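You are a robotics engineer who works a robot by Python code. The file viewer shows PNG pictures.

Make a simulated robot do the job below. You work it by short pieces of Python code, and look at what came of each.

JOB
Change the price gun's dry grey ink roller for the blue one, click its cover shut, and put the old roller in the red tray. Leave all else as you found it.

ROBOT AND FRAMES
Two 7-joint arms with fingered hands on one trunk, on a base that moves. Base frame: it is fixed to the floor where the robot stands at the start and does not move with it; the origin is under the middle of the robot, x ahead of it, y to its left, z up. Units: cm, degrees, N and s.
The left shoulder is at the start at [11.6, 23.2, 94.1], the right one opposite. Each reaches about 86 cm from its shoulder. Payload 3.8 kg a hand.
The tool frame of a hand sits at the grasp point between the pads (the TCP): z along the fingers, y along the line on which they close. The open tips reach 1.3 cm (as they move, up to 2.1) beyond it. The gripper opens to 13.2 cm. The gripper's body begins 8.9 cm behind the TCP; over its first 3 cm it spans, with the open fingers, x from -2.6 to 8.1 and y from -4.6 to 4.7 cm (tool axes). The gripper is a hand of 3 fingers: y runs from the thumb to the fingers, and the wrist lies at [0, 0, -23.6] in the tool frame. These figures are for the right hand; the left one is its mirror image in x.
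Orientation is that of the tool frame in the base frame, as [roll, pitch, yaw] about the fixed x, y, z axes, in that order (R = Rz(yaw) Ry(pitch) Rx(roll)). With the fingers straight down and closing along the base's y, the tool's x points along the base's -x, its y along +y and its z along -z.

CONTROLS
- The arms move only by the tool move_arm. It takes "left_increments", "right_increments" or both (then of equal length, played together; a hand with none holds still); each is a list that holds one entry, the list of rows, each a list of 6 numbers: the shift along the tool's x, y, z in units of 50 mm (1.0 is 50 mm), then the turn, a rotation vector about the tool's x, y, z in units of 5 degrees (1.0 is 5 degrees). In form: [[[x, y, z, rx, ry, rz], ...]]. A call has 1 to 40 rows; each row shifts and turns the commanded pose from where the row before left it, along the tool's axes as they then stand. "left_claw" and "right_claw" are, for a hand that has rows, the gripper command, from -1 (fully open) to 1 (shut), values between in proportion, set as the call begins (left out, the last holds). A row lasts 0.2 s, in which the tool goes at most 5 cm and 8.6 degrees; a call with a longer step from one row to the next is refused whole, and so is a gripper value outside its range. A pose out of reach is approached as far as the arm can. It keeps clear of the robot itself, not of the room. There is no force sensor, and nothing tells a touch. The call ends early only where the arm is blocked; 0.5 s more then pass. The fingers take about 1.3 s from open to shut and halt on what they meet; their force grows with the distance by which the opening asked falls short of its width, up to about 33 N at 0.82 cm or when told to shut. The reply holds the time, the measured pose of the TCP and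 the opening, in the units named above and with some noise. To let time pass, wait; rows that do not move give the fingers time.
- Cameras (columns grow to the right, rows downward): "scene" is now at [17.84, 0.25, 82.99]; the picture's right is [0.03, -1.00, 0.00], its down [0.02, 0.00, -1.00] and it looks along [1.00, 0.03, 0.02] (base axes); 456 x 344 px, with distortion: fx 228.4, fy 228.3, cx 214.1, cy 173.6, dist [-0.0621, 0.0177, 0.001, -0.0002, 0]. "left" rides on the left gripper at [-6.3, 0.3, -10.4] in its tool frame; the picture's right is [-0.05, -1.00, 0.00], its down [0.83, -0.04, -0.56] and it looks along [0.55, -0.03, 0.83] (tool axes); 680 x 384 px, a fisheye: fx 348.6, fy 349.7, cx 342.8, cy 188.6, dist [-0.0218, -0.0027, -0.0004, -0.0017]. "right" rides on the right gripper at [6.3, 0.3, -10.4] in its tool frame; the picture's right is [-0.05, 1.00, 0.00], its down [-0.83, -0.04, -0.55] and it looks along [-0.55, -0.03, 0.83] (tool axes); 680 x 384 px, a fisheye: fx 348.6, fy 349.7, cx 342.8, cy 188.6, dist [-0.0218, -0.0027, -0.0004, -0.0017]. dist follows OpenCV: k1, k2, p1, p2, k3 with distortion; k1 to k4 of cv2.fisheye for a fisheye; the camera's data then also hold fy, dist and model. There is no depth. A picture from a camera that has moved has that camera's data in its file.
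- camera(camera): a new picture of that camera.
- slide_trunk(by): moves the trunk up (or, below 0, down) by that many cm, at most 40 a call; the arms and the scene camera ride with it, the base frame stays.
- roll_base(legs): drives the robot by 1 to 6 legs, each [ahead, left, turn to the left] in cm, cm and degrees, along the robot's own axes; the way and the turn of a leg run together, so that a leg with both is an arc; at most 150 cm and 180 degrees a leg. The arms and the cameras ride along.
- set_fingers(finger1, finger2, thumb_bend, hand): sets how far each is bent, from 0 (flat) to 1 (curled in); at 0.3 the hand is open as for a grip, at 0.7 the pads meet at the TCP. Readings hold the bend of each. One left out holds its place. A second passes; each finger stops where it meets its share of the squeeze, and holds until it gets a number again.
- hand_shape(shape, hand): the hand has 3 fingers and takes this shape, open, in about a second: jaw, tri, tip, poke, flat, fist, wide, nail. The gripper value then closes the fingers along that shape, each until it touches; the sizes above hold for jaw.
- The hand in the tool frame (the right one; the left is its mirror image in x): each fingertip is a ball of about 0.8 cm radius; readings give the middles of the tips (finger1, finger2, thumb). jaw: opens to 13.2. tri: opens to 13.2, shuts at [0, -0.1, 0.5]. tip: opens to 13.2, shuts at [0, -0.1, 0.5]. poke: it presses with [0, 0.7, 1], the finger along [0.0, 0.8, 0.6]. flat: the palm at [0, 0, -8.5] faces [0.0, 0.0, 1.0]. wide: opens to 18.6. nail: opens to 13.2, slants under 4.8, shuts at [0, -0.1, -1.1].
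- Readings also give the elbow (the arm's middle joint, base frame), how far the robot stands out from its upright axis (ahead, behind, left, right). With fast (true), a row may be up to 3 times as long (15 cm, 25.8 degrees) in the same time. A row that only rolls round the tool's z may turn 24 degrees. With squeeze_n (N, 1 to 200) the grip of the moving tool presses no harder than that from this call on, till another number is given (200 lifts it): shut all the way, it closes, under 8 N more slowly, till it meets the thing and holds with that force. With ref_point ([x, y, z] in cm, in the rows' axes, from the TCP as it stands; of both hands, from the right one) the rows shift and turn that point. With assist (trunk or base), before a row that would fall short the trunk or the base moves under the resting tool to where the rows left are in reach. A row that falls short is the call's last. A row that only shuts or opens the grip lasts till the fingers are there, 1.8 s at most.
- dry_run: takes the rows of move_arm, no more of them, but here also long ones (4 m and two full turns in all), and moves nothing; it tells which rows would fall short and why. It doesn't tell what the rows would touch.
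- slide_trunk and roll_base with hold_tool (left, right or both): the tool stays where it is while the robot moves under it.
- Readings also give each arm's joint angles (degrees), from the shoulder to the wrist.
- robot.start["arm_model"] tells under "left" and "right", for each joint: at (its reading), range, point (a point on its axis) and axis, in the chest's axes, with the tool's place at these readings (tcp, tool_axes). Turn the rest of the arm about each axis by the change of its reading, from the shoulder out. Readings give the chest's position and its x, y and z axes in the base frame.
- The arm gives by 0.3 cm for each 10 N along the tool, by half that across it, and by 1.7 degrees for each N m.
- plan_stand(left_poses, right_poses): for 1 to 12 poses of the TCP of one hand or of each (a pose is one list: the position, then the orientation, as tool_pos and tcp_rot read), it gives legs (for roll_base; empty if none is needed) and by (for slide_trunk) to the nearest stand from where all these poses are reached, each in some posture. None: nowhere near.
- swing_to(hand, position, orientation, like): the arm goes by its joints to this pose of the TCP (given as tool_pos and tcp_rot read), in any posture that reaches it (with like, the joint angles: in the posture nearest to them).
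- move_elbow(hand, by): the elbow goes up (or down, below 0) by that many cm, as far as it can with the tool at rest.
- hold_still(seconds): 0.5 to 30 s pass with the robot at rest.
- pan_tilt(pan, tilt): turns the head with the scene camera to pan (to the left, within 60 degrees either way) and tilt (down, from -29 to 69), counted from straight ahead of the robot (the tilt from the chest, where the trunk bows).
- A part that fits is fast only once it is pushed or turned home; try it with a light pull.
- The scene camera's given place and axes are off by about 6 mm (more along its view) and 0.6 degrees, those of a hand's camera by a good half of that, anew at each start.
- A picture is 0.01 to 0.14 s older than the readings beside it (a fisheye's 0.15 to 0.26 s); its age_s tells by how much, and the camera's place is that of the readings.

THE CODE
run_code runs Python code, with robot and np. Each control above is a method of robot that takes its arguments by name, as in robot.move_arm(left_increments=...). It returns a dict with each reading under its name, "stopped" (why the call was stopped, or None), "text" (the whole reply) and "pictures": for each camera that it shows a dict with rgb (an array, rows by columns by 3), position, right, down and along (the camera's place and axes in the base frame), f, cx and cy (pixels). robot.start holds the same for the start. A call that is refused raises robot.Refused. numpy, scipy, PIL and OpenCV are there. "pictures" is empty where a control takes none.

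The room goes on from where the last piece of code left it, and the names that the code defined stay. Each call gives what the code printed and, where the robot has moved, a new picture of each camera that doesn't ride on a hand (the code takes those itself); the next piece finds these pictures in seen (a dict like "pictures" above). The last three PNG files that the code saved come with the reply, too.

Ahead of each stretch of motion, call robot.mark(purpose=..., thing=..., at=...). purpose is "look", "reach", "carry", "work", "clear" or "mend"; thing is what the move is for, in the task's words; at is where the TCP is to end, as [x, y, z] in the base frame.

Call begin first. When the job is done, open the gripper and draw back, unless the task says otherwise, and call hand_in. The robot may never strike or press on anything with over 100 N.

Request:
begin()

```text
The code runs in /workdir/runs/start0.
clock: 0.0
left_tool_pos: [39.52, 18.98, 97.27]
left_tcp_rot: [180.0, 0.0, -180.0]
left_grip_width: 13.2
left_shape: jaw
left_bend: [0.3, 0.3, 0.3]
left_fingertips: [[-1.16, 7.46, 0.49], [1.21, 7.39, 0.55], [0.03, -7.48, 0.37]]
left_joint angles: [143.5, 78.0, -56.6, 113.5, -52.7, 115.2, -10.3]
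left_elbow: [32.44, 44.91, 106.64]
right_tool_pos: [39.83, -18.55, 102.77]
right_tcp_rot: [180.0, 0.1, 179.9]
right_grip_width: 13.18
right_shape: jaw
right_bend: [0.3, 0.3, 0.3]
right_fingertips: [[1.17, 7.34, 0.51], [-1.2, 7.38, 0.46], [0.03, -7.53, 0.39]]
right_joint angles: [163.0, 76.8, -74.7, 103.8, 132.0, -115.2, -16.9]
right_elbow: [30.38, -42.85, 112.05]
trunk travel left (down, up): [-22.5, 25.7]
robot x, y, heading: [0.01, -0.14, 0.1]
stands out: [48.3, 30.1, 51.5, 49.8]
chest position: [6.99, 0.06, 93.12]
chest axes: [[0.8015, 0.0, -0.598], [0.0, 1.0, 0.0], [0.598, 0.0, 0.8015]]
head pan, tilt: [1.5, -1.4]
at 0 s; pictures: scene
```

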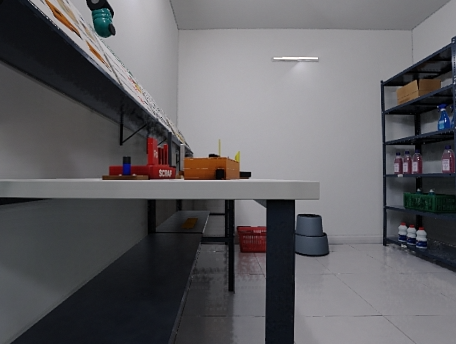

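```python
from PIL import Image
import cv2, json
print(robot.start.keys())
print(robot.start['arm_model'])
def save(p,name,scale=1):
    im=Image.fromarray(np.asarray(p['rgb']).astype(np.uint8))
    if scale!=1: im=im.resize((int(im.width*scale),int(im.height*scale)),Image.LANCZOS)
    im.save(name)
for c in ['left','right','scene']:
    r=robot.camera(camera=c)
    p=r['pictures'][c]
    print({k:v for k,v in p.items() if k!='rgb'})
    save(p,c+'.png',2)
print(r['text'])
```

```text
dict_keys(['stopped', 'text', 'clock', 'left_tool_pos', 'left_tcp_rot', 'left_grip_width', 'left_shape', 'left_bend', 'left_fingertips', 'left_joint angles', 'left_elbow', 'right_tool_pos', 'right_tcp_rot', 'right_grip_width', 'right_shape', 'right_bend', 'right_fingertips', 'right_joint angles', 'right_elbow', 'trunk travel left (down, up)', 'robot x, y, heading', 'stands out', 'chest position', 'chest axes', 'head pan, tilt', 'pictures', 'arm_model'])
{'left': {'at': [143.5, 78.02, -56.58, 113.5, -52.68, 115.16, -10.32], 'range': [[-66.0, 170.0], [-23.0, 147.0], [-147.0, 147.0], [2.0, 144.0], [-164.0, 164.0], [-115.0, 115.0], [-172.0, 172.0]], 'point': [[2.0, 17.39, 0.0], [3.21, 23.2, 3.52], [6.02, 30.15, 9.63], [12.53, 44.42, 26.13], [12.13, 37.11, 32.9], [9.62, 19.09, 41.76], [12.9, 19.09, 37.36]], 'axis': [[0.0, -0.9553, -0.2955], [-0.8039, -0.1758, 0.5682], [-0.2899, -0.7185, -0.6323], [0.957, -0.2239, -0.1843], [0.124, 0.8904, -0.438], [0.7886, 0.1795, 0.5881], [-0.5978, 0.0001, 0.8016]], 'slides': [False, False, False, False, False, False, False], 'tcp': [23.75, 19.09, 22.82], 'tool_axes': [[-0.8016, -0.0003, -0.5978], [-0.0001, 1.0, -0.0003], [0.5978, -0.0001, -0.8016]]}, 'right': {'at': [162.98, 76.8, -74.75, 103.77, 132.0, -115.17, -16.94], 'range': [[-66.0, 170.0], [-23.0, 147.0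], [-147.0, 147.0], [2.0, 144.0], [-164.0, 164.0], [-115.0, 115.0], [-172.0, 172.0]], 'point': [[2.0, -17.39, 0.0], [2.6, -23.11, 3.81], [4.03, -29.7, 10.75], [7.35, -42.93, 28.97], [7.36, -36.14, 36.27], [6.49, -18.62, 46.37], [9.77, -18.62, 41.96]], 'axis': [[0.0, -0.9553, 0.2955], [0.9562, -0.0865, -0.2796], [0.148, -0.6812, 0.717], [-0.9889, -0.1078, 0.1017], [-0.043, 0.8655, 0.499], [0.7672, -0.2914, 0.5715], [0.5976, 0.0007, -0.8018]], 'slides': [False, False, False, False, False, False, False], 'tcp': [20.61, -18.6, 27.41], 'tool_axes': [[-0.8018, -0.0001, -0.5976], [-0.0005, 1.0, 0.0005], [0.5976, 0.0007, -0.8018]]}}
{'position': array([ 45.91,  19.35, 107.57]), 'right': array([ 5.240e-02, -9.986e-01, -2.000e-04]), 'down': array([-0.8296, -0.0436,  0.5567]), 'along': array([-0.5559, -0.029 , -0.8307]), 'f': 348.6, 'cx': 342.8, 'cy': 188.6, 'fy': 349.7, 'dist': array([-0.0218, -0.0027, -0.0004, -0.0017]), 'model': 'fisheye', 'age_s': 0.215}
{'position': array([ 33.58, -18.27, 113.19]), 'right': array([5.010e-02, 9.988e-01, 4.000e-04]), 'down': array([ 0.8318, -0.0419,  0.5534]), 'along': array([ 0.5528, -0.0274, -0.8328]), 'f': 348.6, 'cx': 342.8, 'cy': 188.6, 'fy': 349.7, 'dist': array([-0.0218, -0.0027, -0.0004, -0.0017]), 'model': 'fisheye', 'age_s': 0.178}
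{'position': array([17.84,  0.25, 82.99]), 'right': array([ 0.0257, -0.9997,  0.    ]), 'down': array([ 2.440e-02,  6.000e-04, -9.997e-01]), 'along': array([0.9994, 0.0257, 0.0244]), 'f': 228.4, 'cx': 214.1, 'cy': 173.6, 'fy': 228.3, 'dist': array([-0.0621,  0.0177,  0.001 , -0.0002,  0.    ]), 'model': 'radial', 'age_s': 0.095}
taken
at 0 s; pictures: left.png, right.png, scene.png
```

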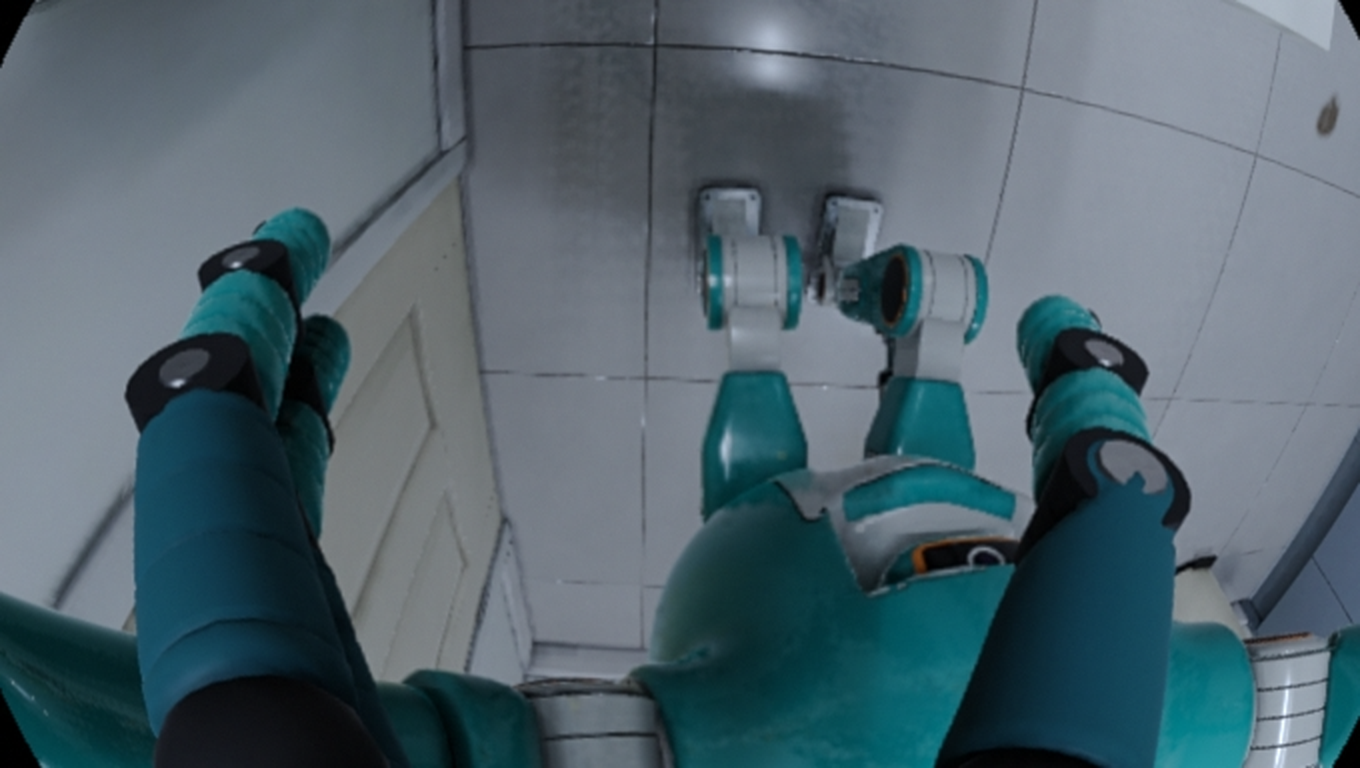

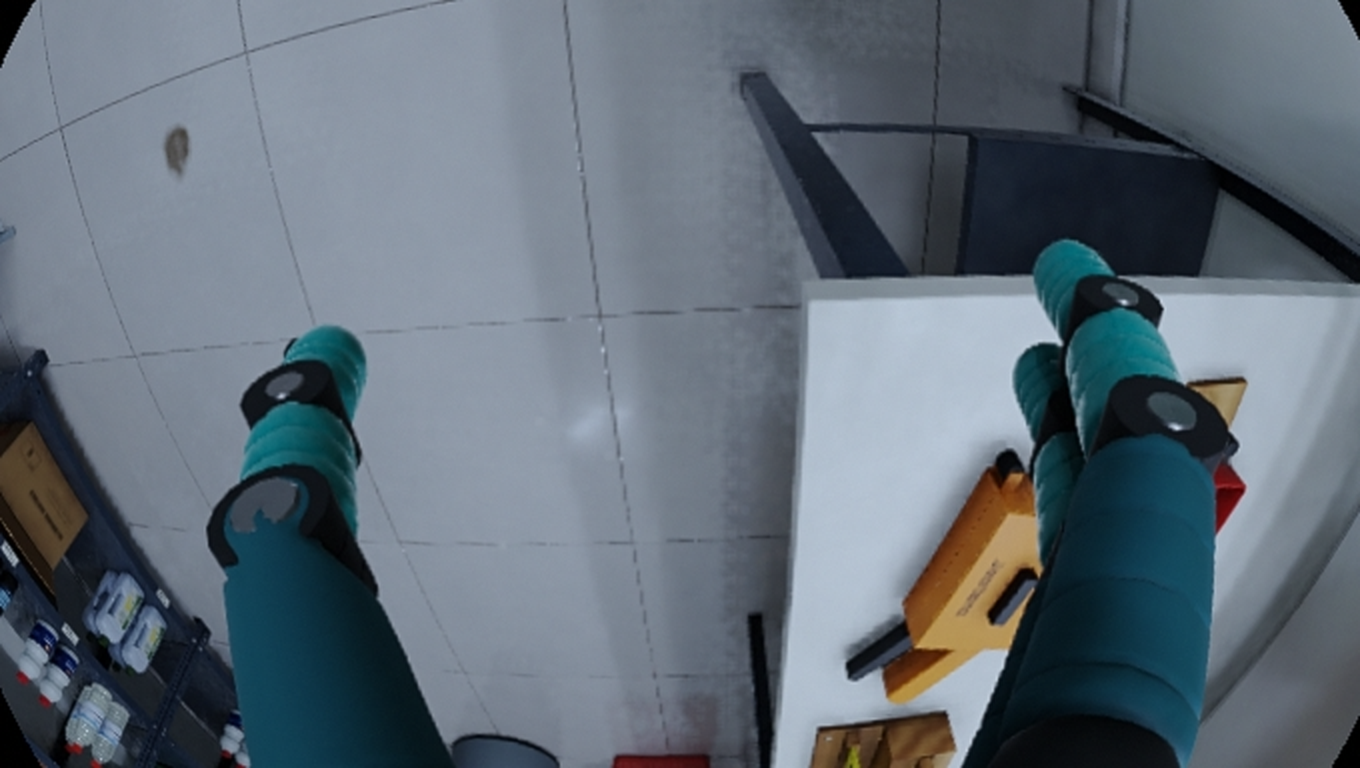

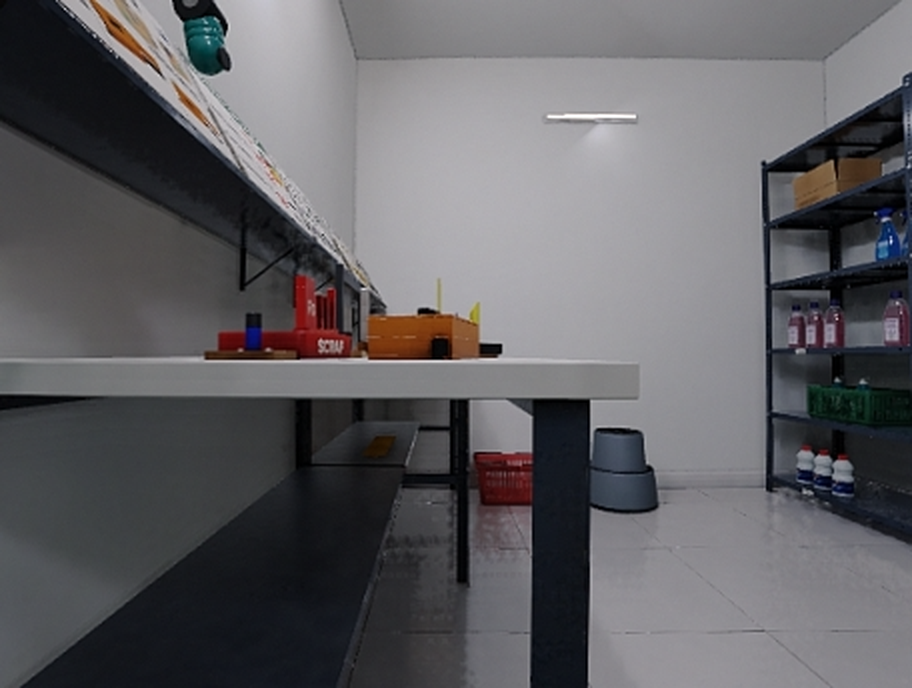

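```python
def ray(p,u,v):
    K=np.array([[p['f'],0,p['cx']],[0,p.get('fy',p['f']),p['cy']],[0,0,1.]])
    pts=np.array([[[u,v]]],float)
    if p.get('model')=='fisheye':
        xd=(u-p['cx'])/p['f']; yd=(v-p['cy'])/p['fy']; td=np.hypot(xd,yd); k=p['dist']; t=td
        for _ in range(20):
            f=t*(1+k[0]*t**2+k[1]*t**4+k[2]*t**6+k[3]*t**8)-td
            t-=f/(1+3*k[0]*t**2+5*k[1]*t**4+7*k[2]*t**6+9*k[3]*t**8)
        s=np.sin(t)/td if td>1e-9 else 1
        d=np.array([xd*s,yd*s,np.cos(t)])
    else:
        n=cv2.undistortPointsIter(pts,K,np.array(p['dist'],float),None,None,(3,100,1e-9))[0,0]
        d=np.array([n[0],n[1],1.])
    w=d[0]*np.array(p['right'])+d[1]*np.array(p['down'])+d[2]*np.array(p['along'])
    return np.array(p['position'],float), w/np.linalg.norm(w)
def onz(p,u,v,z):
    o,d=ray(p,u,v); return o+d*(z-o[2])/d[2]
def proj(p,X):
    X=np.atleast_2d(np.array(X,float))-np.array(p['position'])
    c=np.stack([X@np.array(p['right']),X@np.array(p['down']),X@np.array(p['along'])],1)
    k=p['dist']
    if p.get('model')=='fisheye':
        r=np.hypot(c[:,0],c[:,1]); t=np.arctan2(r,c[:,2])
        td=t*(1+k[0]*t**2+k[1]*t**4+k[2]*t**6+k[3]*t**8); s=td/np.maximum(r,1e-9)
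        x,y=c[:,0]*s,c[:,1]*s
    else:
        a,b=c[:,0]/c[:,2],c[:,1]/c[:,2]; r2=a*a+b*b; q=1+k[0]*r2+k[1]*r2**2+k[4]*r2**3
        x=a*q+2*k[2]*a*b+k[3]*(r2+2*a*a); y=b*q+k[2]*(r2+2*b*b)+2*k[3]*a*b
    return np.stack([p['cx']+p['f']*x,p['cy']+p['fy']*y],1)
def tri(obs):
    A=np.zeros((3,3));b=np.zeros(3);rs=[]
    for p,u,v in obs:
        o,d=ray(p,u,v);M=np.eye(3)-np.outer(d,d);A+=M;b+=M@o;rs.append((o,M))
    X=np.linalg.solve(A,b)
    return X,[round(float(np.linalg.norm(M@(X-o))),2) for o,M in rs]
def crop(p,box,name,scale=4,gamma=1.0,grid=None):
    from PIL import ImageDraw
    a=np.asarray(p['rgb']).astype(np.float32)/255
    a=(a**gamma*255).clip(0,255).astype(np.uint8)
    im=Image.fromarray(a).crop(box); im=im.resize((im.width*scale,im.height*scale),Image.BICUBIC)
    if grid:
        d=ImageDraw.Draw(im)
        for x in range((box[0]//grid+1)*grid,box[2],grid):
            X=(x-box[0]+.5)*scale; d.line([X,0,X,8],fill=(255,255,0)); d.text((X+2,8),str(x),fill=(255,255,0))
        for y in range((box[1]//grid+1)*grid,box[3],grid):
            Y=(y-box[1]+.5)*scale; d.line([0,Y,8,Y],fill=(255,255,0)); d.text((10,Y-5),str(y),fill=(255,255,0))
    im.save(name)
np.set_printoptions(precision=2,suppress=True)
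P={}
for c in ['left','right','scene']:
    P[c+'0']=robot.camera(camera=c)['pictures'][c]
crop(P['scene0'],(90,125,270,205),'a.png',7,grid=10)
crop(P['right0'],(380,120,680,384),'b.png',4,grid=20)
robot.mark(purpose='look',thing='wall shelf beside the bench',at=[39.5,19,97.3])
r=robot.pan_tilt(pan=40,tilt=-15)
print(r['text'])
```

```text
clock: 1.4
left_tool_pos: [39.52, 18.98, 97.27]
left_tcp_rot: [180.0, 0.0, -180.0]
left_grip_width: 13.2
left_shape: jaw
left_bend: [0.3, 0.3, 0.3]
left_fingertips: [[-1.16, 7.46, 0.49], [1.21, 7.39, 0.55], [0.03, -7.48, 0.37]]
left_joint angles: [143.5, 78.0, -56.6, 113.5, -52.7, 115.2, -10.3]
left_elbow: [32.44, 44.91, 106.64]
right_tool_pos: [39.83, -18.55, 102.77]
right_tcp_rot: [180.0, 0.1, 179.9]
right_grip_width: 13.18
right_shape: jaw
right_bend: [0.3, 0.3, 0.3]
right_fingertips: [[1.17, 7.34, 0.51], [-1.2, 7.38, 0.46], [0.03, -7.53, 0.39]]
right_joint angles: [163.0, 76.8, -74.7, 103.8, 132.0, -115.2, -16.9]
right_elbow: [30.38, -42.85, 112.05]
trunk travel left (down, up): [-22.5, 25.7]
robot x, y, heading: [0.01, -0.14, 0.1]
stands out: [48.3, 30.1, 51.5, 49.8]
chest position: [6.99, 0.06, 93.12]
chest axes: [[0.8015, 0.0, -0.598], [0.0, 1.0, 0.0], [0.598, 0.0, 0.8015]]
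head pan, tilt: [34.3, 22.9]
cut short: leg 1
at 1 s; pictures: scene, a.png, b.png
```

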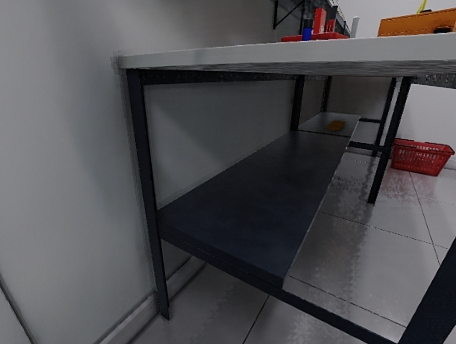

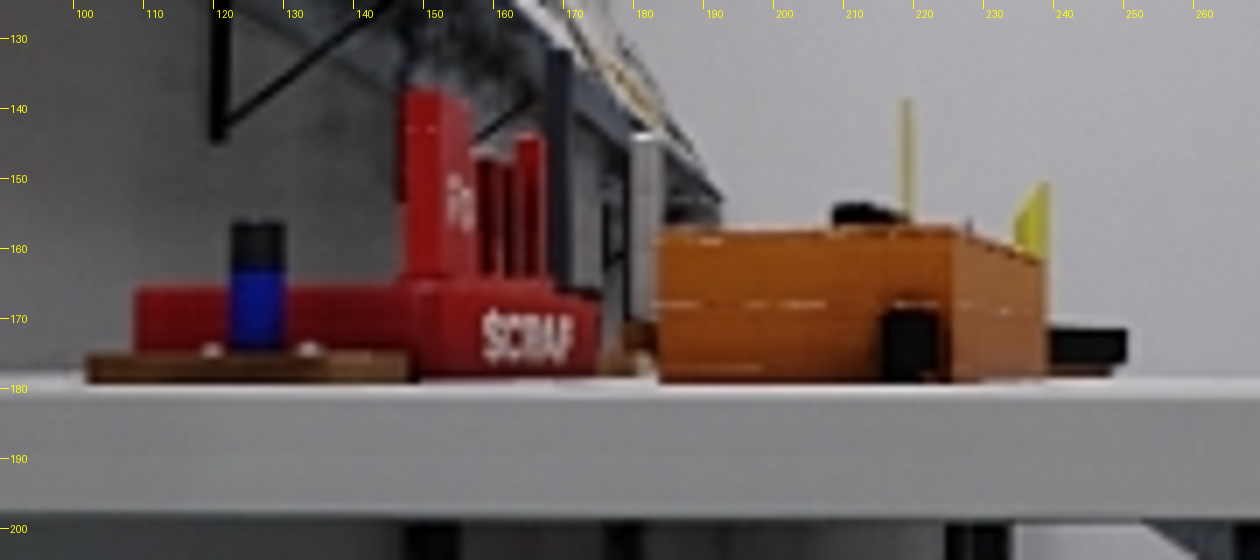

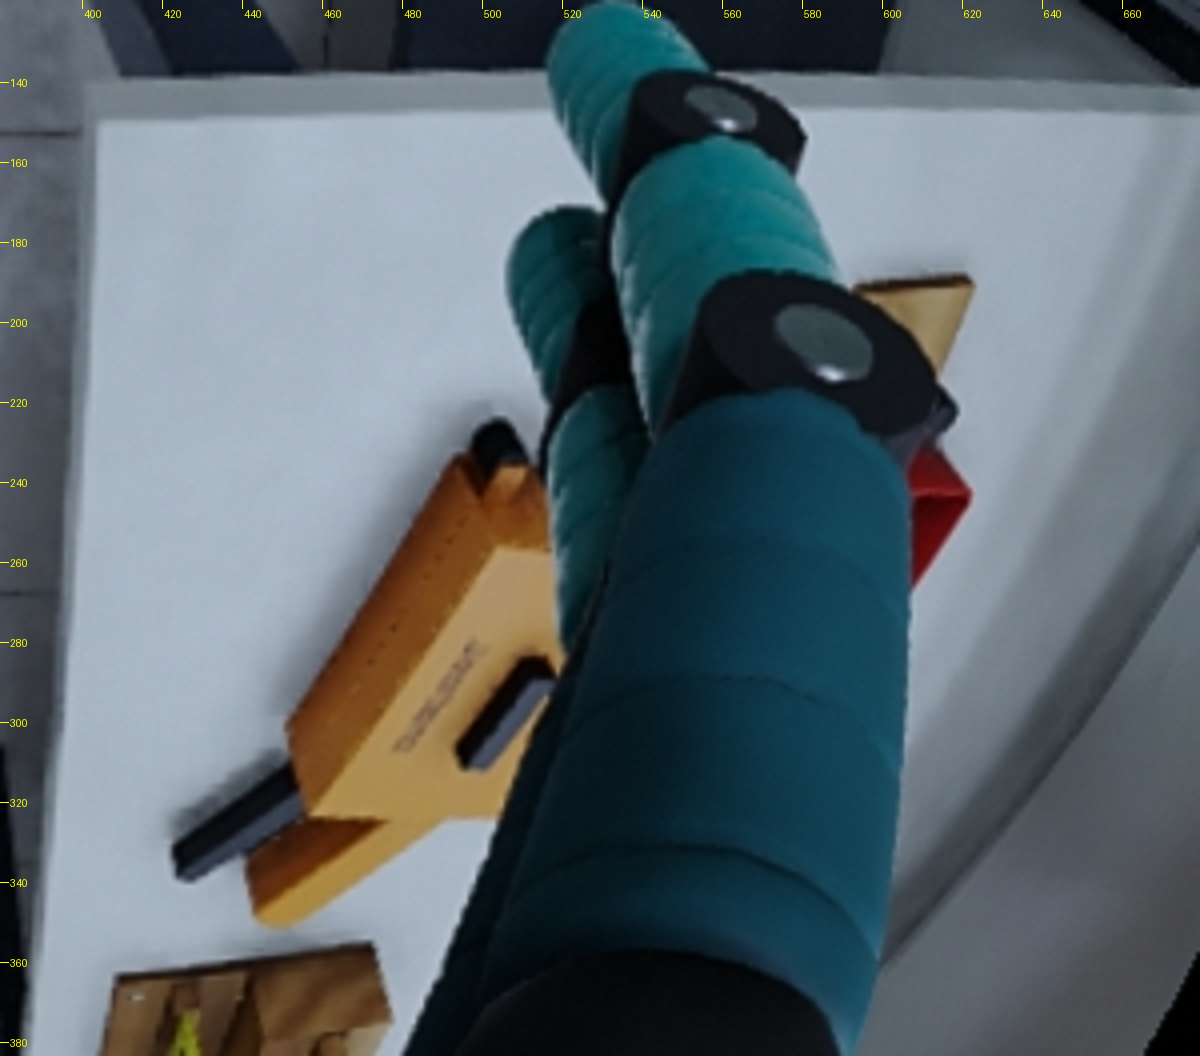

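```python
P['scene1']=seen['scene']
print({k:v for k,v in P['scene1'].items() if k!='rgb'})
print('corner top',tri([(P['scene0'],319,181.5),(P['right0'],403,149)]))
print('corner bot',tri([(P['scene0'],319,199),(P['right0'],402,140)]))
z=82.2
for n,uv in dict(corner=(403,149),edge=(670,146),edge2=(388,380),board=(622,191),board2=(594,193),tray=(621,243),gunA=(493,233),gunB=(451,301),trig=(423,332),hand=(442,340),box=(408,363),box2=(472,355)).items():
    print(n,onz(P['right0'],*uv,z))
print(onz(P['scene1'],118,56,82.2))
o,d=ray(P['scene1'],118,56);print(o,d,o+d*(54-o[0])/d[0])
print(onz(P['scene1'],166,318,0), onz(P['scene1'],130,342,0))
crop(P['scene1'],(0,0,456,344),'a.png',3,gamma=0.6,grid=20)
crop(P['scene0'],(0,0,456,344),'b.png',3,gamma=0.6,grid=20)
```

```text
{'position': array([16.42,  5.52, 78.82]), 'right': array([ 0.56, -0.83,  0.  ]), 'down': array([-0.32, -0.22, -0.92]), 'along': array([ 0.76,  0.52, -0.39]), 'f': 228.4, 'cx': 214.1, 'cy': 173.6, 'fy': 228.3, 'dist': array([-0.06,  0.02,  0.  , -0.  ,  0.  ]), 'model': 'radial', 'age_s': 0.108}
corner top (array([ 49.32, -13.24,  82.73]), [0.17, 0.17])
corner bot (array([ 49.4 , -13.11,  80.36]), [0.31, 0.31])
corner [ 49.69 -13.    82.2 ]
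edge [49.1  28.96 82.2 ]
edge2 [101.55 -12.38  82.2 ]
board [56.56 20.31 82.2 ]
board2 [56.55 14.29 82.2 ]
tray [67.24 26.19 82.2 ]
gunA [61.84 -0.62 82.2 ]
gunB [75.05 -4.14 82.2 ]
trig [83.09 -7.49 82.2 ]
hand [86.47 -3.65 82.2 ]
box [94.16 -8.96 82.2 ]
box2 [94.04  3.83 82.2 ]
[40.22 39.85 82.2 ]
[16.42  5.52 78.82] [0.57 0.82 0.08] [54.   59.71 84.16]
[50.86 49.87  0.  ] [38.09 53.58  0.  ]
at 1 s; pictures: a.png, b.png
```

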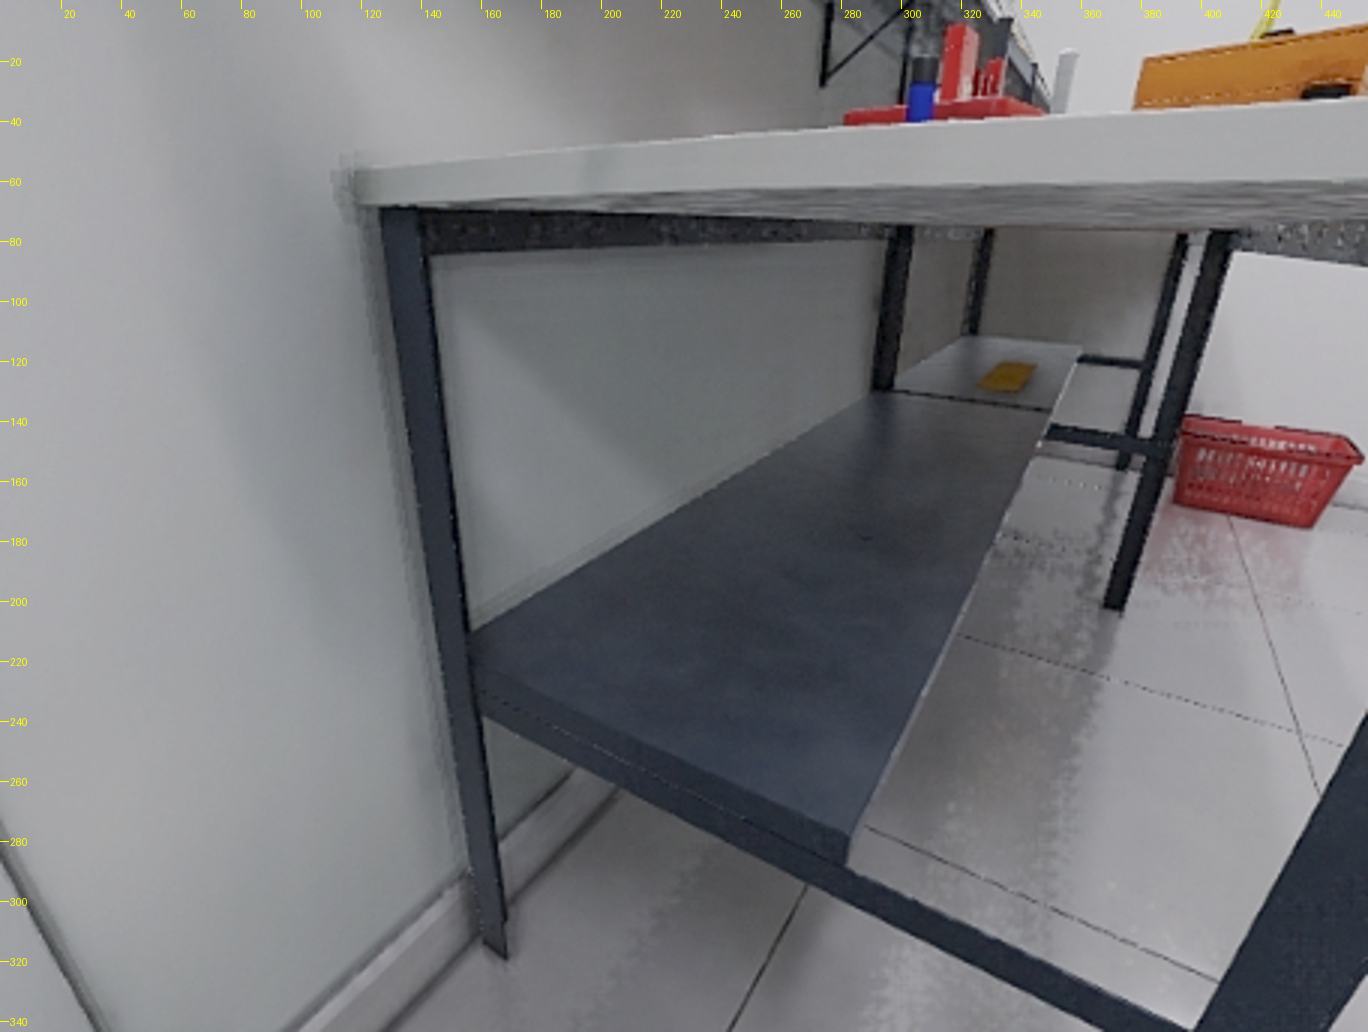

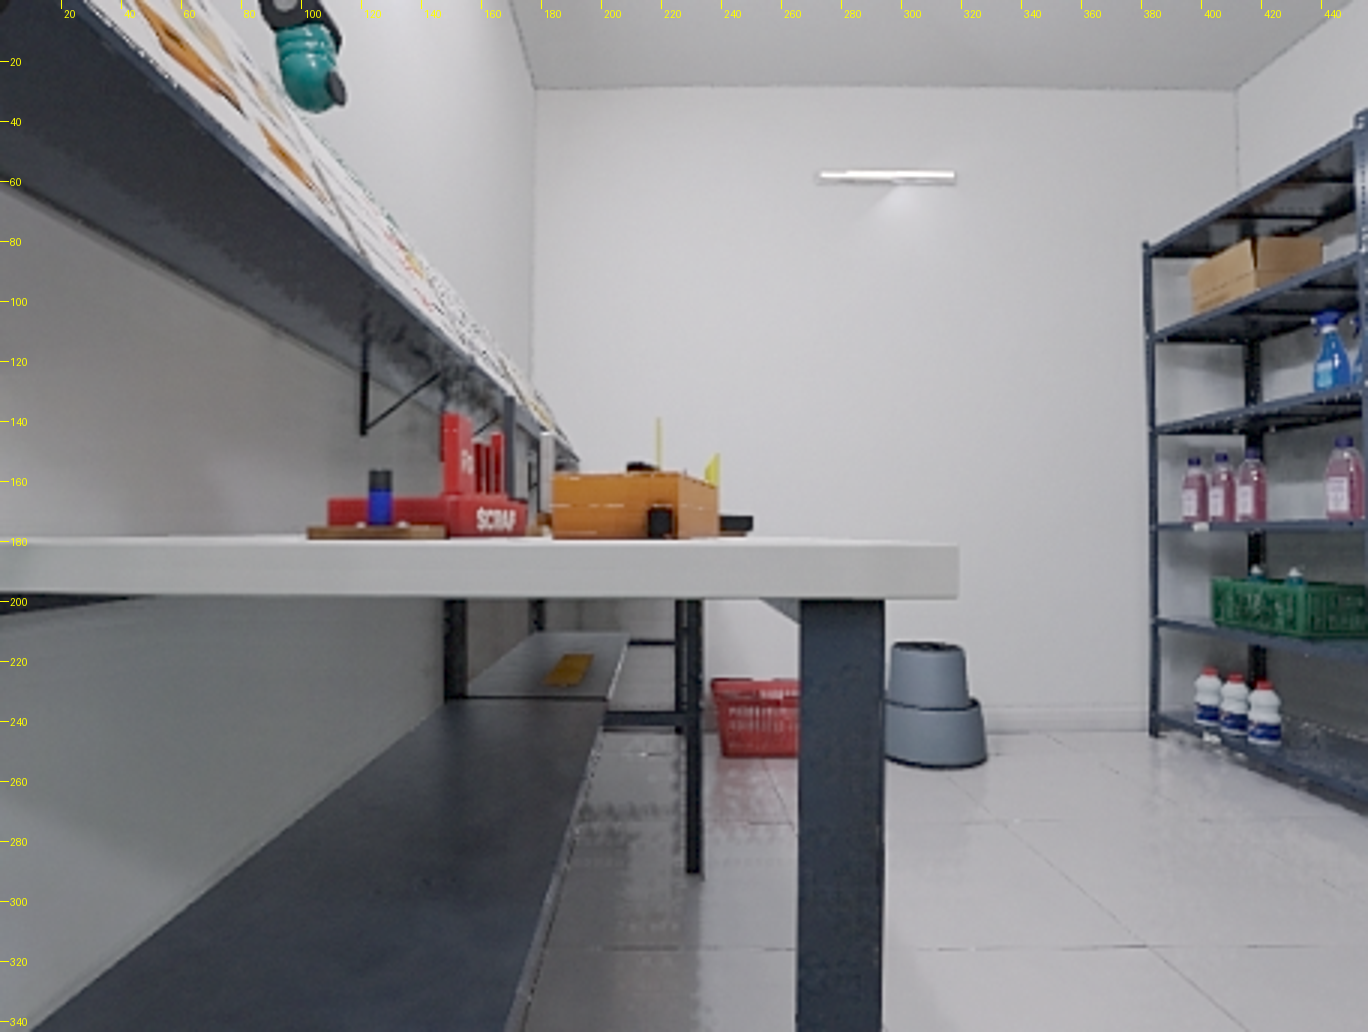

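```python
robot.mark(purpose='look',thing='price gun on the bench',at=[39.8,-18.5,127.5])
r=robot.slide_trunk(by=25)
print(r['text'])
```

```text
clock: 5.0
left_tool_pos: [39.72, 19.12, 122.06]
left_tcp_rot: [-179.9, -0.2, 180.0]
left_grip_width: 13.2
left_shape: jaw
left_bend: [0.3, 0.3, 0.3]
left_fingertips: [[-1.16, 7.46, 0.49], [1.21, 7.39, 0.55], [0.03, -7.48, 0.37]]
left_joint angles: [111.2, 66.2, -56.3, 98.6, -63.1, 114.9, -23.6]
left_elbow: [26.57, 42.3, 132.02]
right_tool_pos: [40.03, -18.74, 127.51]
right_tcp_rot: [179.9, -0.4, 179.9]
right_grip_width: 13.18
right_shape: jaw
right_bend: [0.3, 0.3, 0.3]
right_fingertips: [[1.17, 7.34, 0.51], [-1.2, 7.38, 0.46], [0.03, -7.53, 0.39]]
right_joint angles: [126.0, 65.6, -69.5, 88.8, 122.8, -115.1, -29.6]
right_elbow: [24.67, -40.04, 137.17]
trunk travel left (down, up): [-47.5, 0.7]
robot x, y, heading: [0.03, -0.14, 0.1]
stands out: [48.5, 28.0, 49.4, 47.1]
chest position: [-0.75, -0.06, 117.58]
chest axes: [[0.9857, 0.0, -0.1684], [0.0, 1.0, 0.0001], [0.1684, -0.0001, 0.9857]]
head pan, tilt: [34.3, 23.0]
at 5 s; pictures: scene
```

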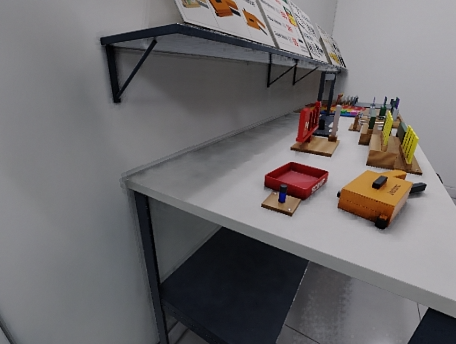

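```python
P['scene2']=seen['scene']
print({k:v for k,v in P['scene2'].items() if k!='rgb'})
P['right1']=robot.camera(camera='right')['pictures']['right']
crop(P['scene2'],(240,130,456,250),'a.png',6,gamma=0.8,grid=10)
crop(P['scene2'],(150,0,360,90),'b.png',6,gamma=0.8,grid=10)
crop(P['right1'],(340,60,680,384),'c.png',4,gamma=0.8,grid=20)
```

```text
{'position': array([ 19.  ,   5.52, 106.42]), 'right': array([ 0.56, -0.83, -0.  ]), 'down': array([-0.32, -0.22, -0.92]), 'along': array([ 0.76,  0.52, -0.39]), 'f': 228.4, 'cx': 214.1, 'cy': 173.6, 'fy': 228.3, 'dist': array([-0.06,  0.02,  0.  , -0.  ,  0.  ]), 'model': 'radial', 'age_s': 0.096}
at 5 s; pictures: a.png, b.png, c.png
```

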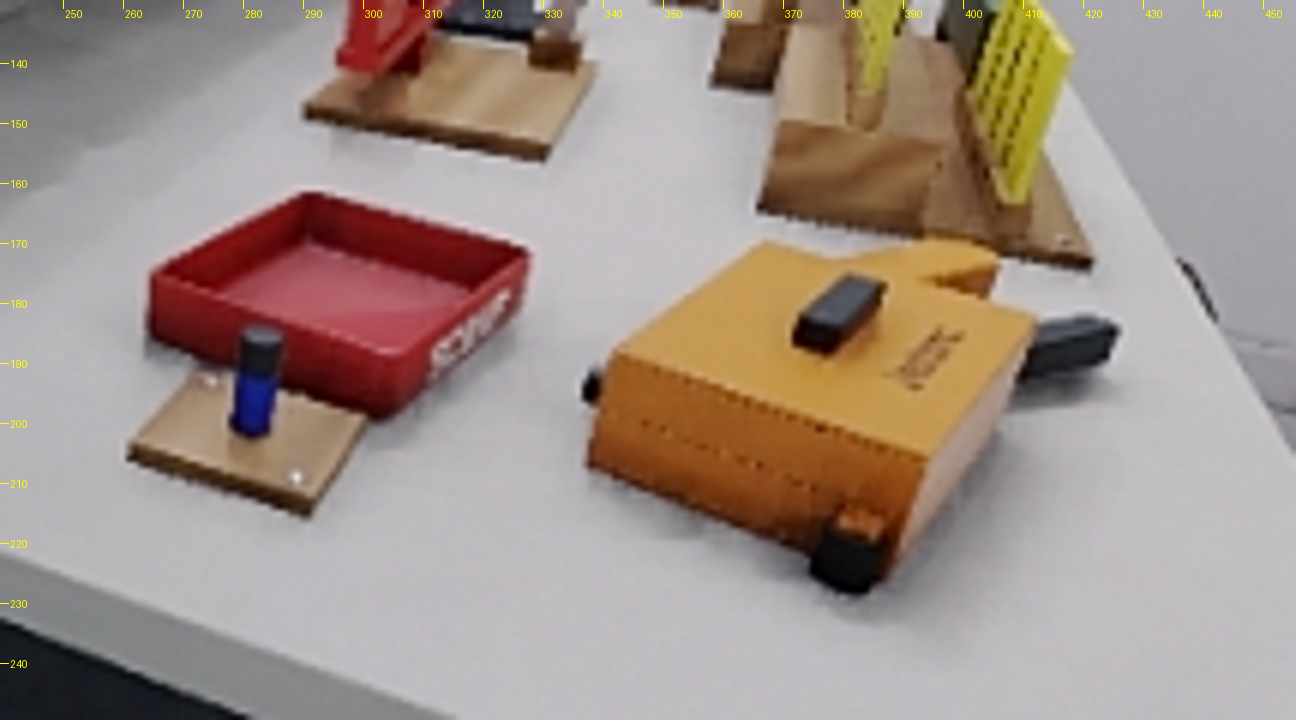

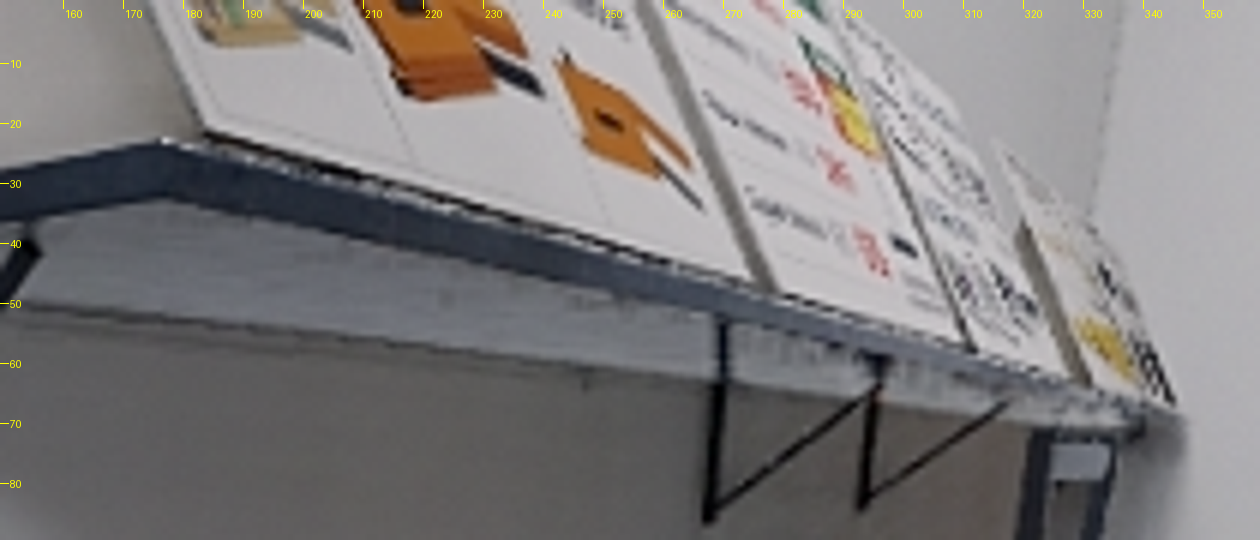

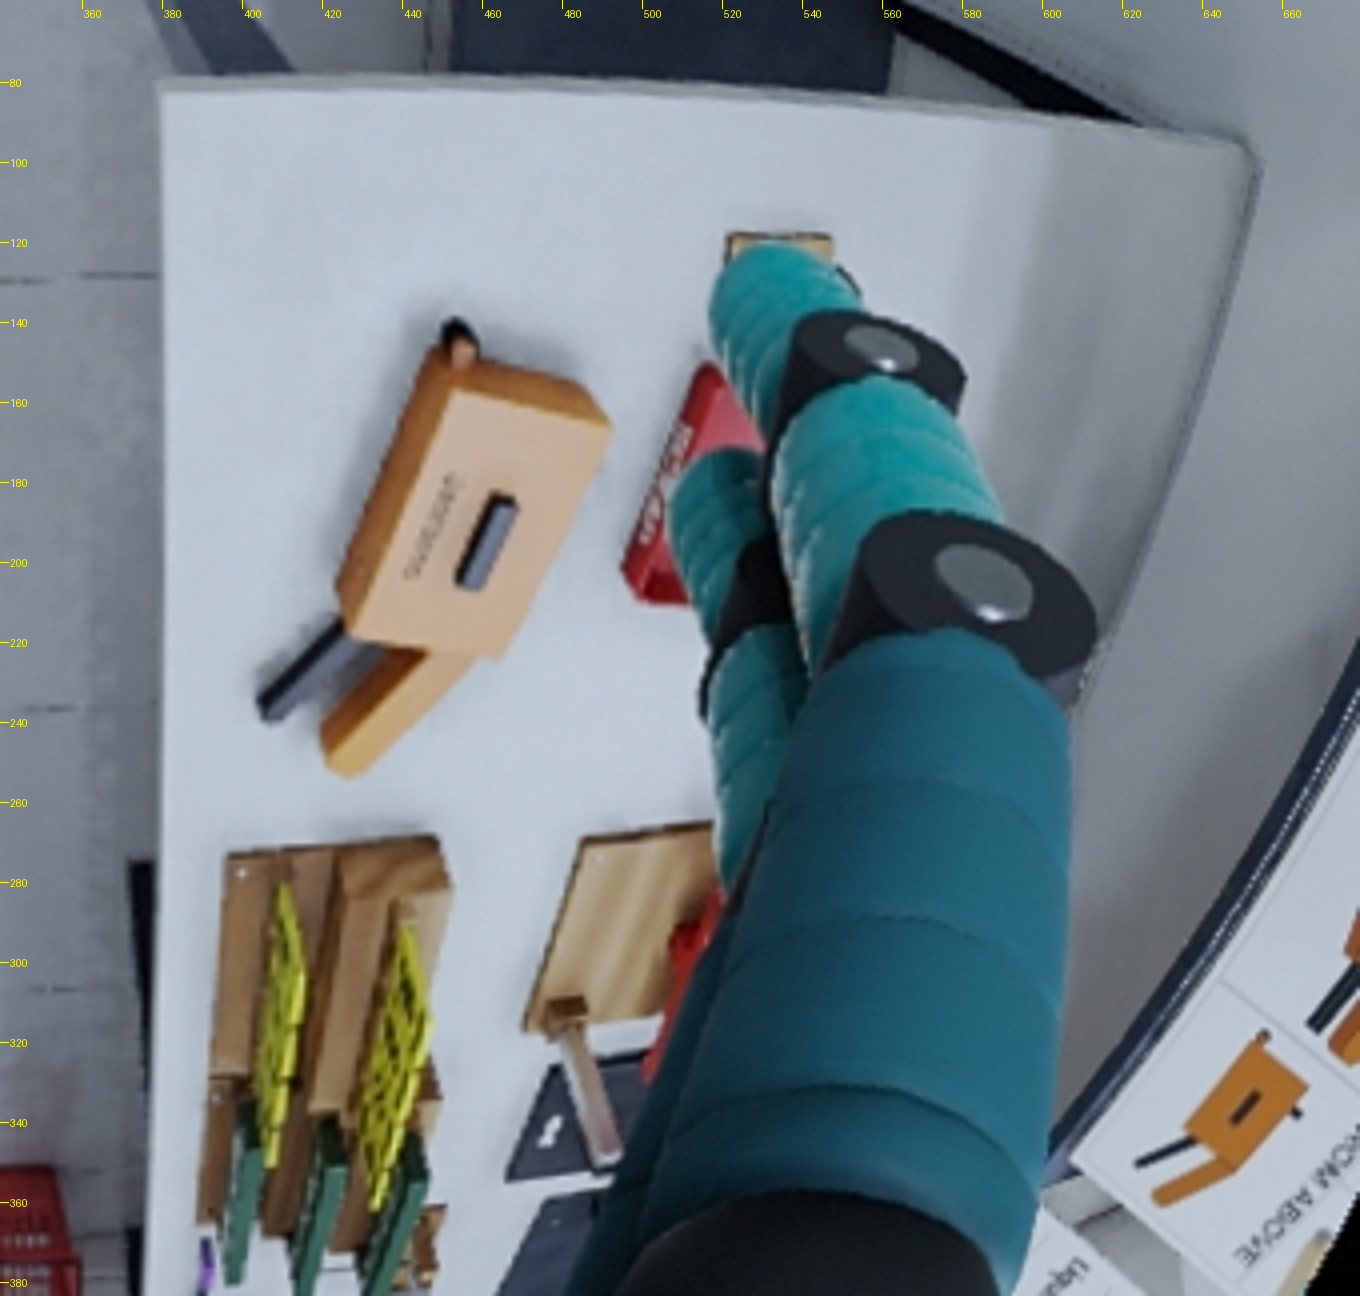

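```python
robot.mark(purpose='look',thing="price gun's instruction card",at=[40,-18.7,127.5])
r=robot.pan_tilt(pan=32,tilt=-14)
print(r['text'][-200:])
p=robot.camera(camera='scene')['pictures']['scene'];P['scene3']=p
print({k:v for k,v in p.items() if k!='rgb'})
crop(p,(100,0,356,200),'a.png',5,gamma=0.8,grid=20)
```

```text
4, 0.1]
stands out: [48.3, 28.0, 49.5, 47.1]
chest position: [-0.92, 0.05, 117.48]
chest axes: [[0.986, 0.0, -0.167], [0.0, 1.0, 0.0], [0.167, 0.0, 0.986]]
head pan, tilt: [31.9, 0.0]
cut short: leg 1
{'position': array([ 18.93,   5.07, 110.38]), 'right': array([ 0.53, -0.85,  0.  ]), 'down': array([-0., -0., -1.]), 'along': array([ 0.85,  0.53, -0.  ]), 'f': 228.4, 'cx': 214.1, 'cy': 173.6, 'fy': 228.3, 'dist': array([-0.06,  0.02,  0.  , -0.  ,  0.  ]), 'model': 'radial', 'age_s': 0.099}
at 6 s; pictures: scene, a.png
```

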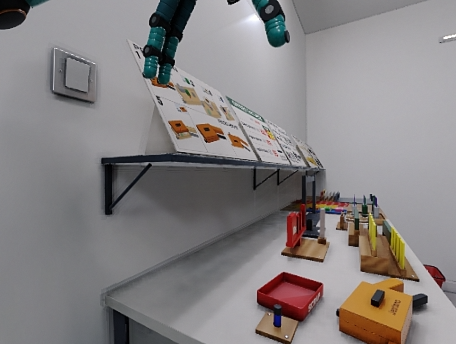

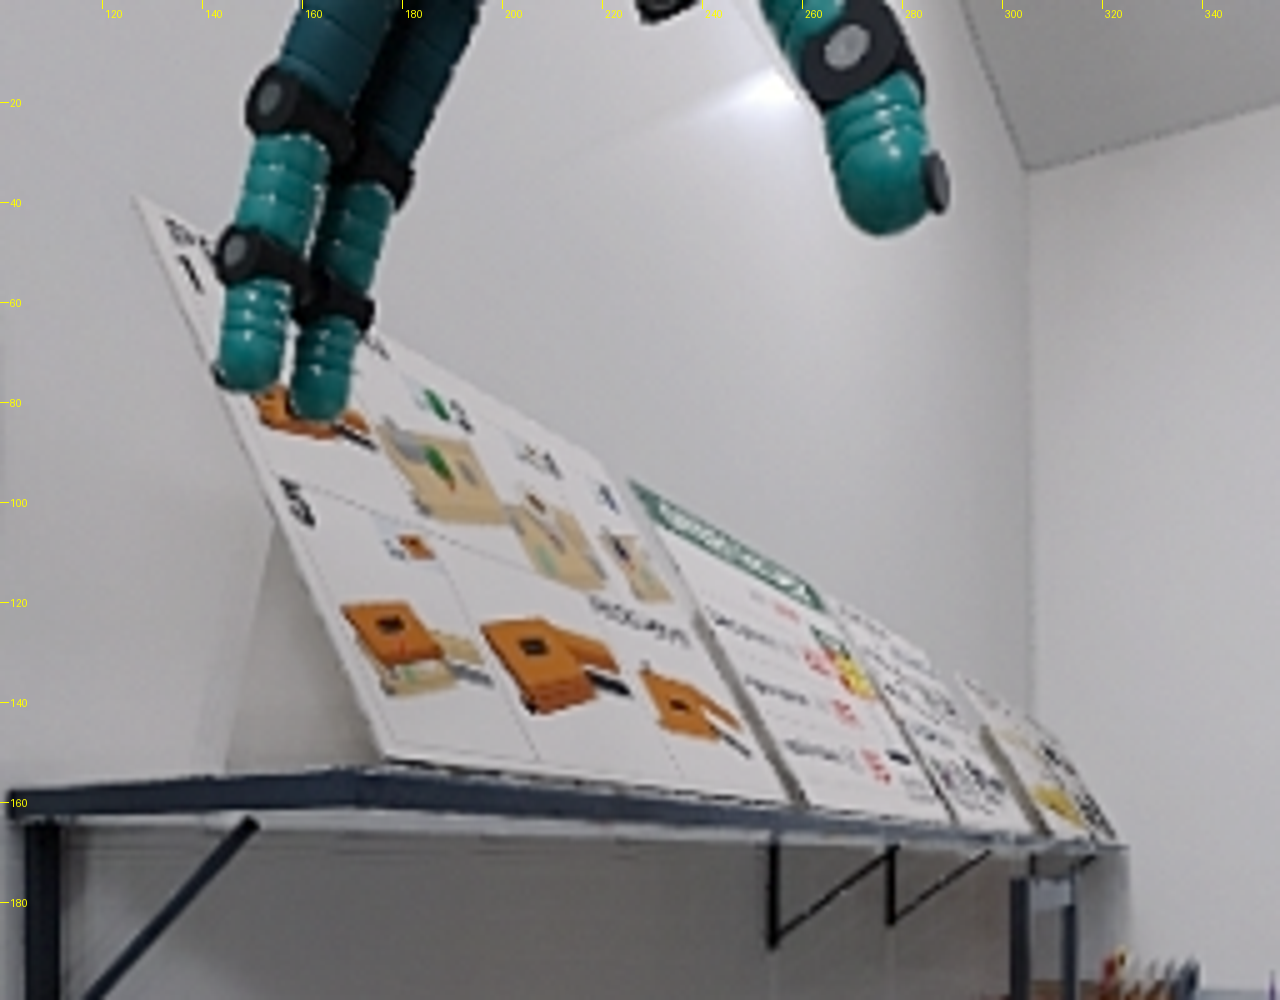

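```python
print('BR',tri([(P['scene3'],259,160),(P['right1'],608,350),(P['scene2'],276,47.5)]))
print('BL',tri([(P['scene3'],176.5,150.5),(P['scene2'],183,21)]))
def ony(p,u,v,y):
    o,d=ray(p,u,v); return o+d*(y-o[1])/d[1]
print('shelf corner',tri([(P['scene3'],168,153),(P['scene2'],177,23)]), onz(P['scene3'],168,153,114))
for n,a,b in [('cover FL',(393,205.5),(452,156)),('cover FR',(341,188),(492,165)),('cover BR',(366.5,169.5),(464,224)),('cover BL',(412,182.5),(426,218.5)),('bar',(376,183.5),(464,187.5)),('bar2',(383,176),(457,205)),('boxcorner',(421,172.5),(396,273.5)),('tray',(327.5,171),(501,210))]:
    print(n,tri([(P['scene2'],*a),(P['right1'],*b)]))
print('roller',tri([(P['scene2'],282.5,185),(P['scene0'],126,156),(P['scene3'],277.5,305.5)]))
ims=[robot.camera(camera='scene')['pictures']['scene']['rgb'].astype(np.float32) for _ in range(10)]
p=dict(P['scene3']);p['rgb']=np.mean(ims,0);P['scene3m']=p
```

```text
BR (array([ 90.94,  32.54, 114.92]), [0.13, 0.08, 0.06])
BL (array([ 48.26,  30.91, 114.27]), [0.04, 0.04])
shelf corner (array([ 45.79,  30.18, 113.58]), [0.21, 0.21]) [ 48.76  33.28 114.  ]
cover FL (array([61.43, -1.16, 87.41]), [0.07, 0.07])
cover FR (array([63.54,  6.92, 87.38]), [0.21, 0.21])
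cover BR (array([76.4 ,  3.24, 87.71]), [0.18, 0.18])
cover BL (array([74.42, -4.84, 87.55]), [0.01, 0.01])
bar (array([67.35,  1.55, 88.35]), [0.08, 0.08])
bar2 (array([70.69,  0.51, 88.93]), [0.08, 0.08])
boxcorner (array([92.5 , -9.33, 84.51]), [0.05, 0.05])
tray (array([74.43, 11.16, 86.39]), [0.11, 0.11])
roller (array([58.24, 16.75, 87.29]), [0.35, 0.45, 0.39])
at 6 s; pictures: none, as the robot has not moved
```

```python
def onx(p,u,v,x):
    o,d=ray(p,u,v); return o+d*(x-o[0])/d[0]
BL=np.array([49.0,31.8,114.4]);BL=ony(P['scene3'],176.5,150.5,32.3);BR=ony(P['scene3'],259,160,32.3);TL=onx(P['scene3'],126,39,BL[0]);print(BL,BR,TL)
def rectify(p,O,U,V,w,h,s,name,gamma=1):
    U=np.array(U,float);V=np.array(V,float);U/=np.linalg.norm(U);V/=np.linalg.norm(V)
    a,b=np.meshgrid(np.arange(int(w*s))/s,np.arange(int(h*s))/s)
    X=np.array(O)+a[...,None]*U+b[...,None]*V
    uv=proj(p,X.reshape(-1,3)).reshape(a.shape+(2,)).astype(np.float32)
    im=cv2.remap(np.asarray(p['rgb']).astype(np.float32),uv[...,0],uv[...,1],cv2.INTER_CUBIC)
    im=((im.clip(0,255)/255)**gamma*255).astype(np.uint8)
    if name: Image.fromarray(im).save(name)
    return im
rectify(P['scene3m'],TL,BR-BL,BL-TL,43,31,28,'a.png');
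rectify(P['right1'],TL,BR-BL,BL-TL,43,31,28,'b.png');
```

```text
[ 49.9   32.3  114.48] [ 90.62  32.3  114.83] [ 49.9   47.08 139.82]
at 6 s; pictures: a.png, b.png
```

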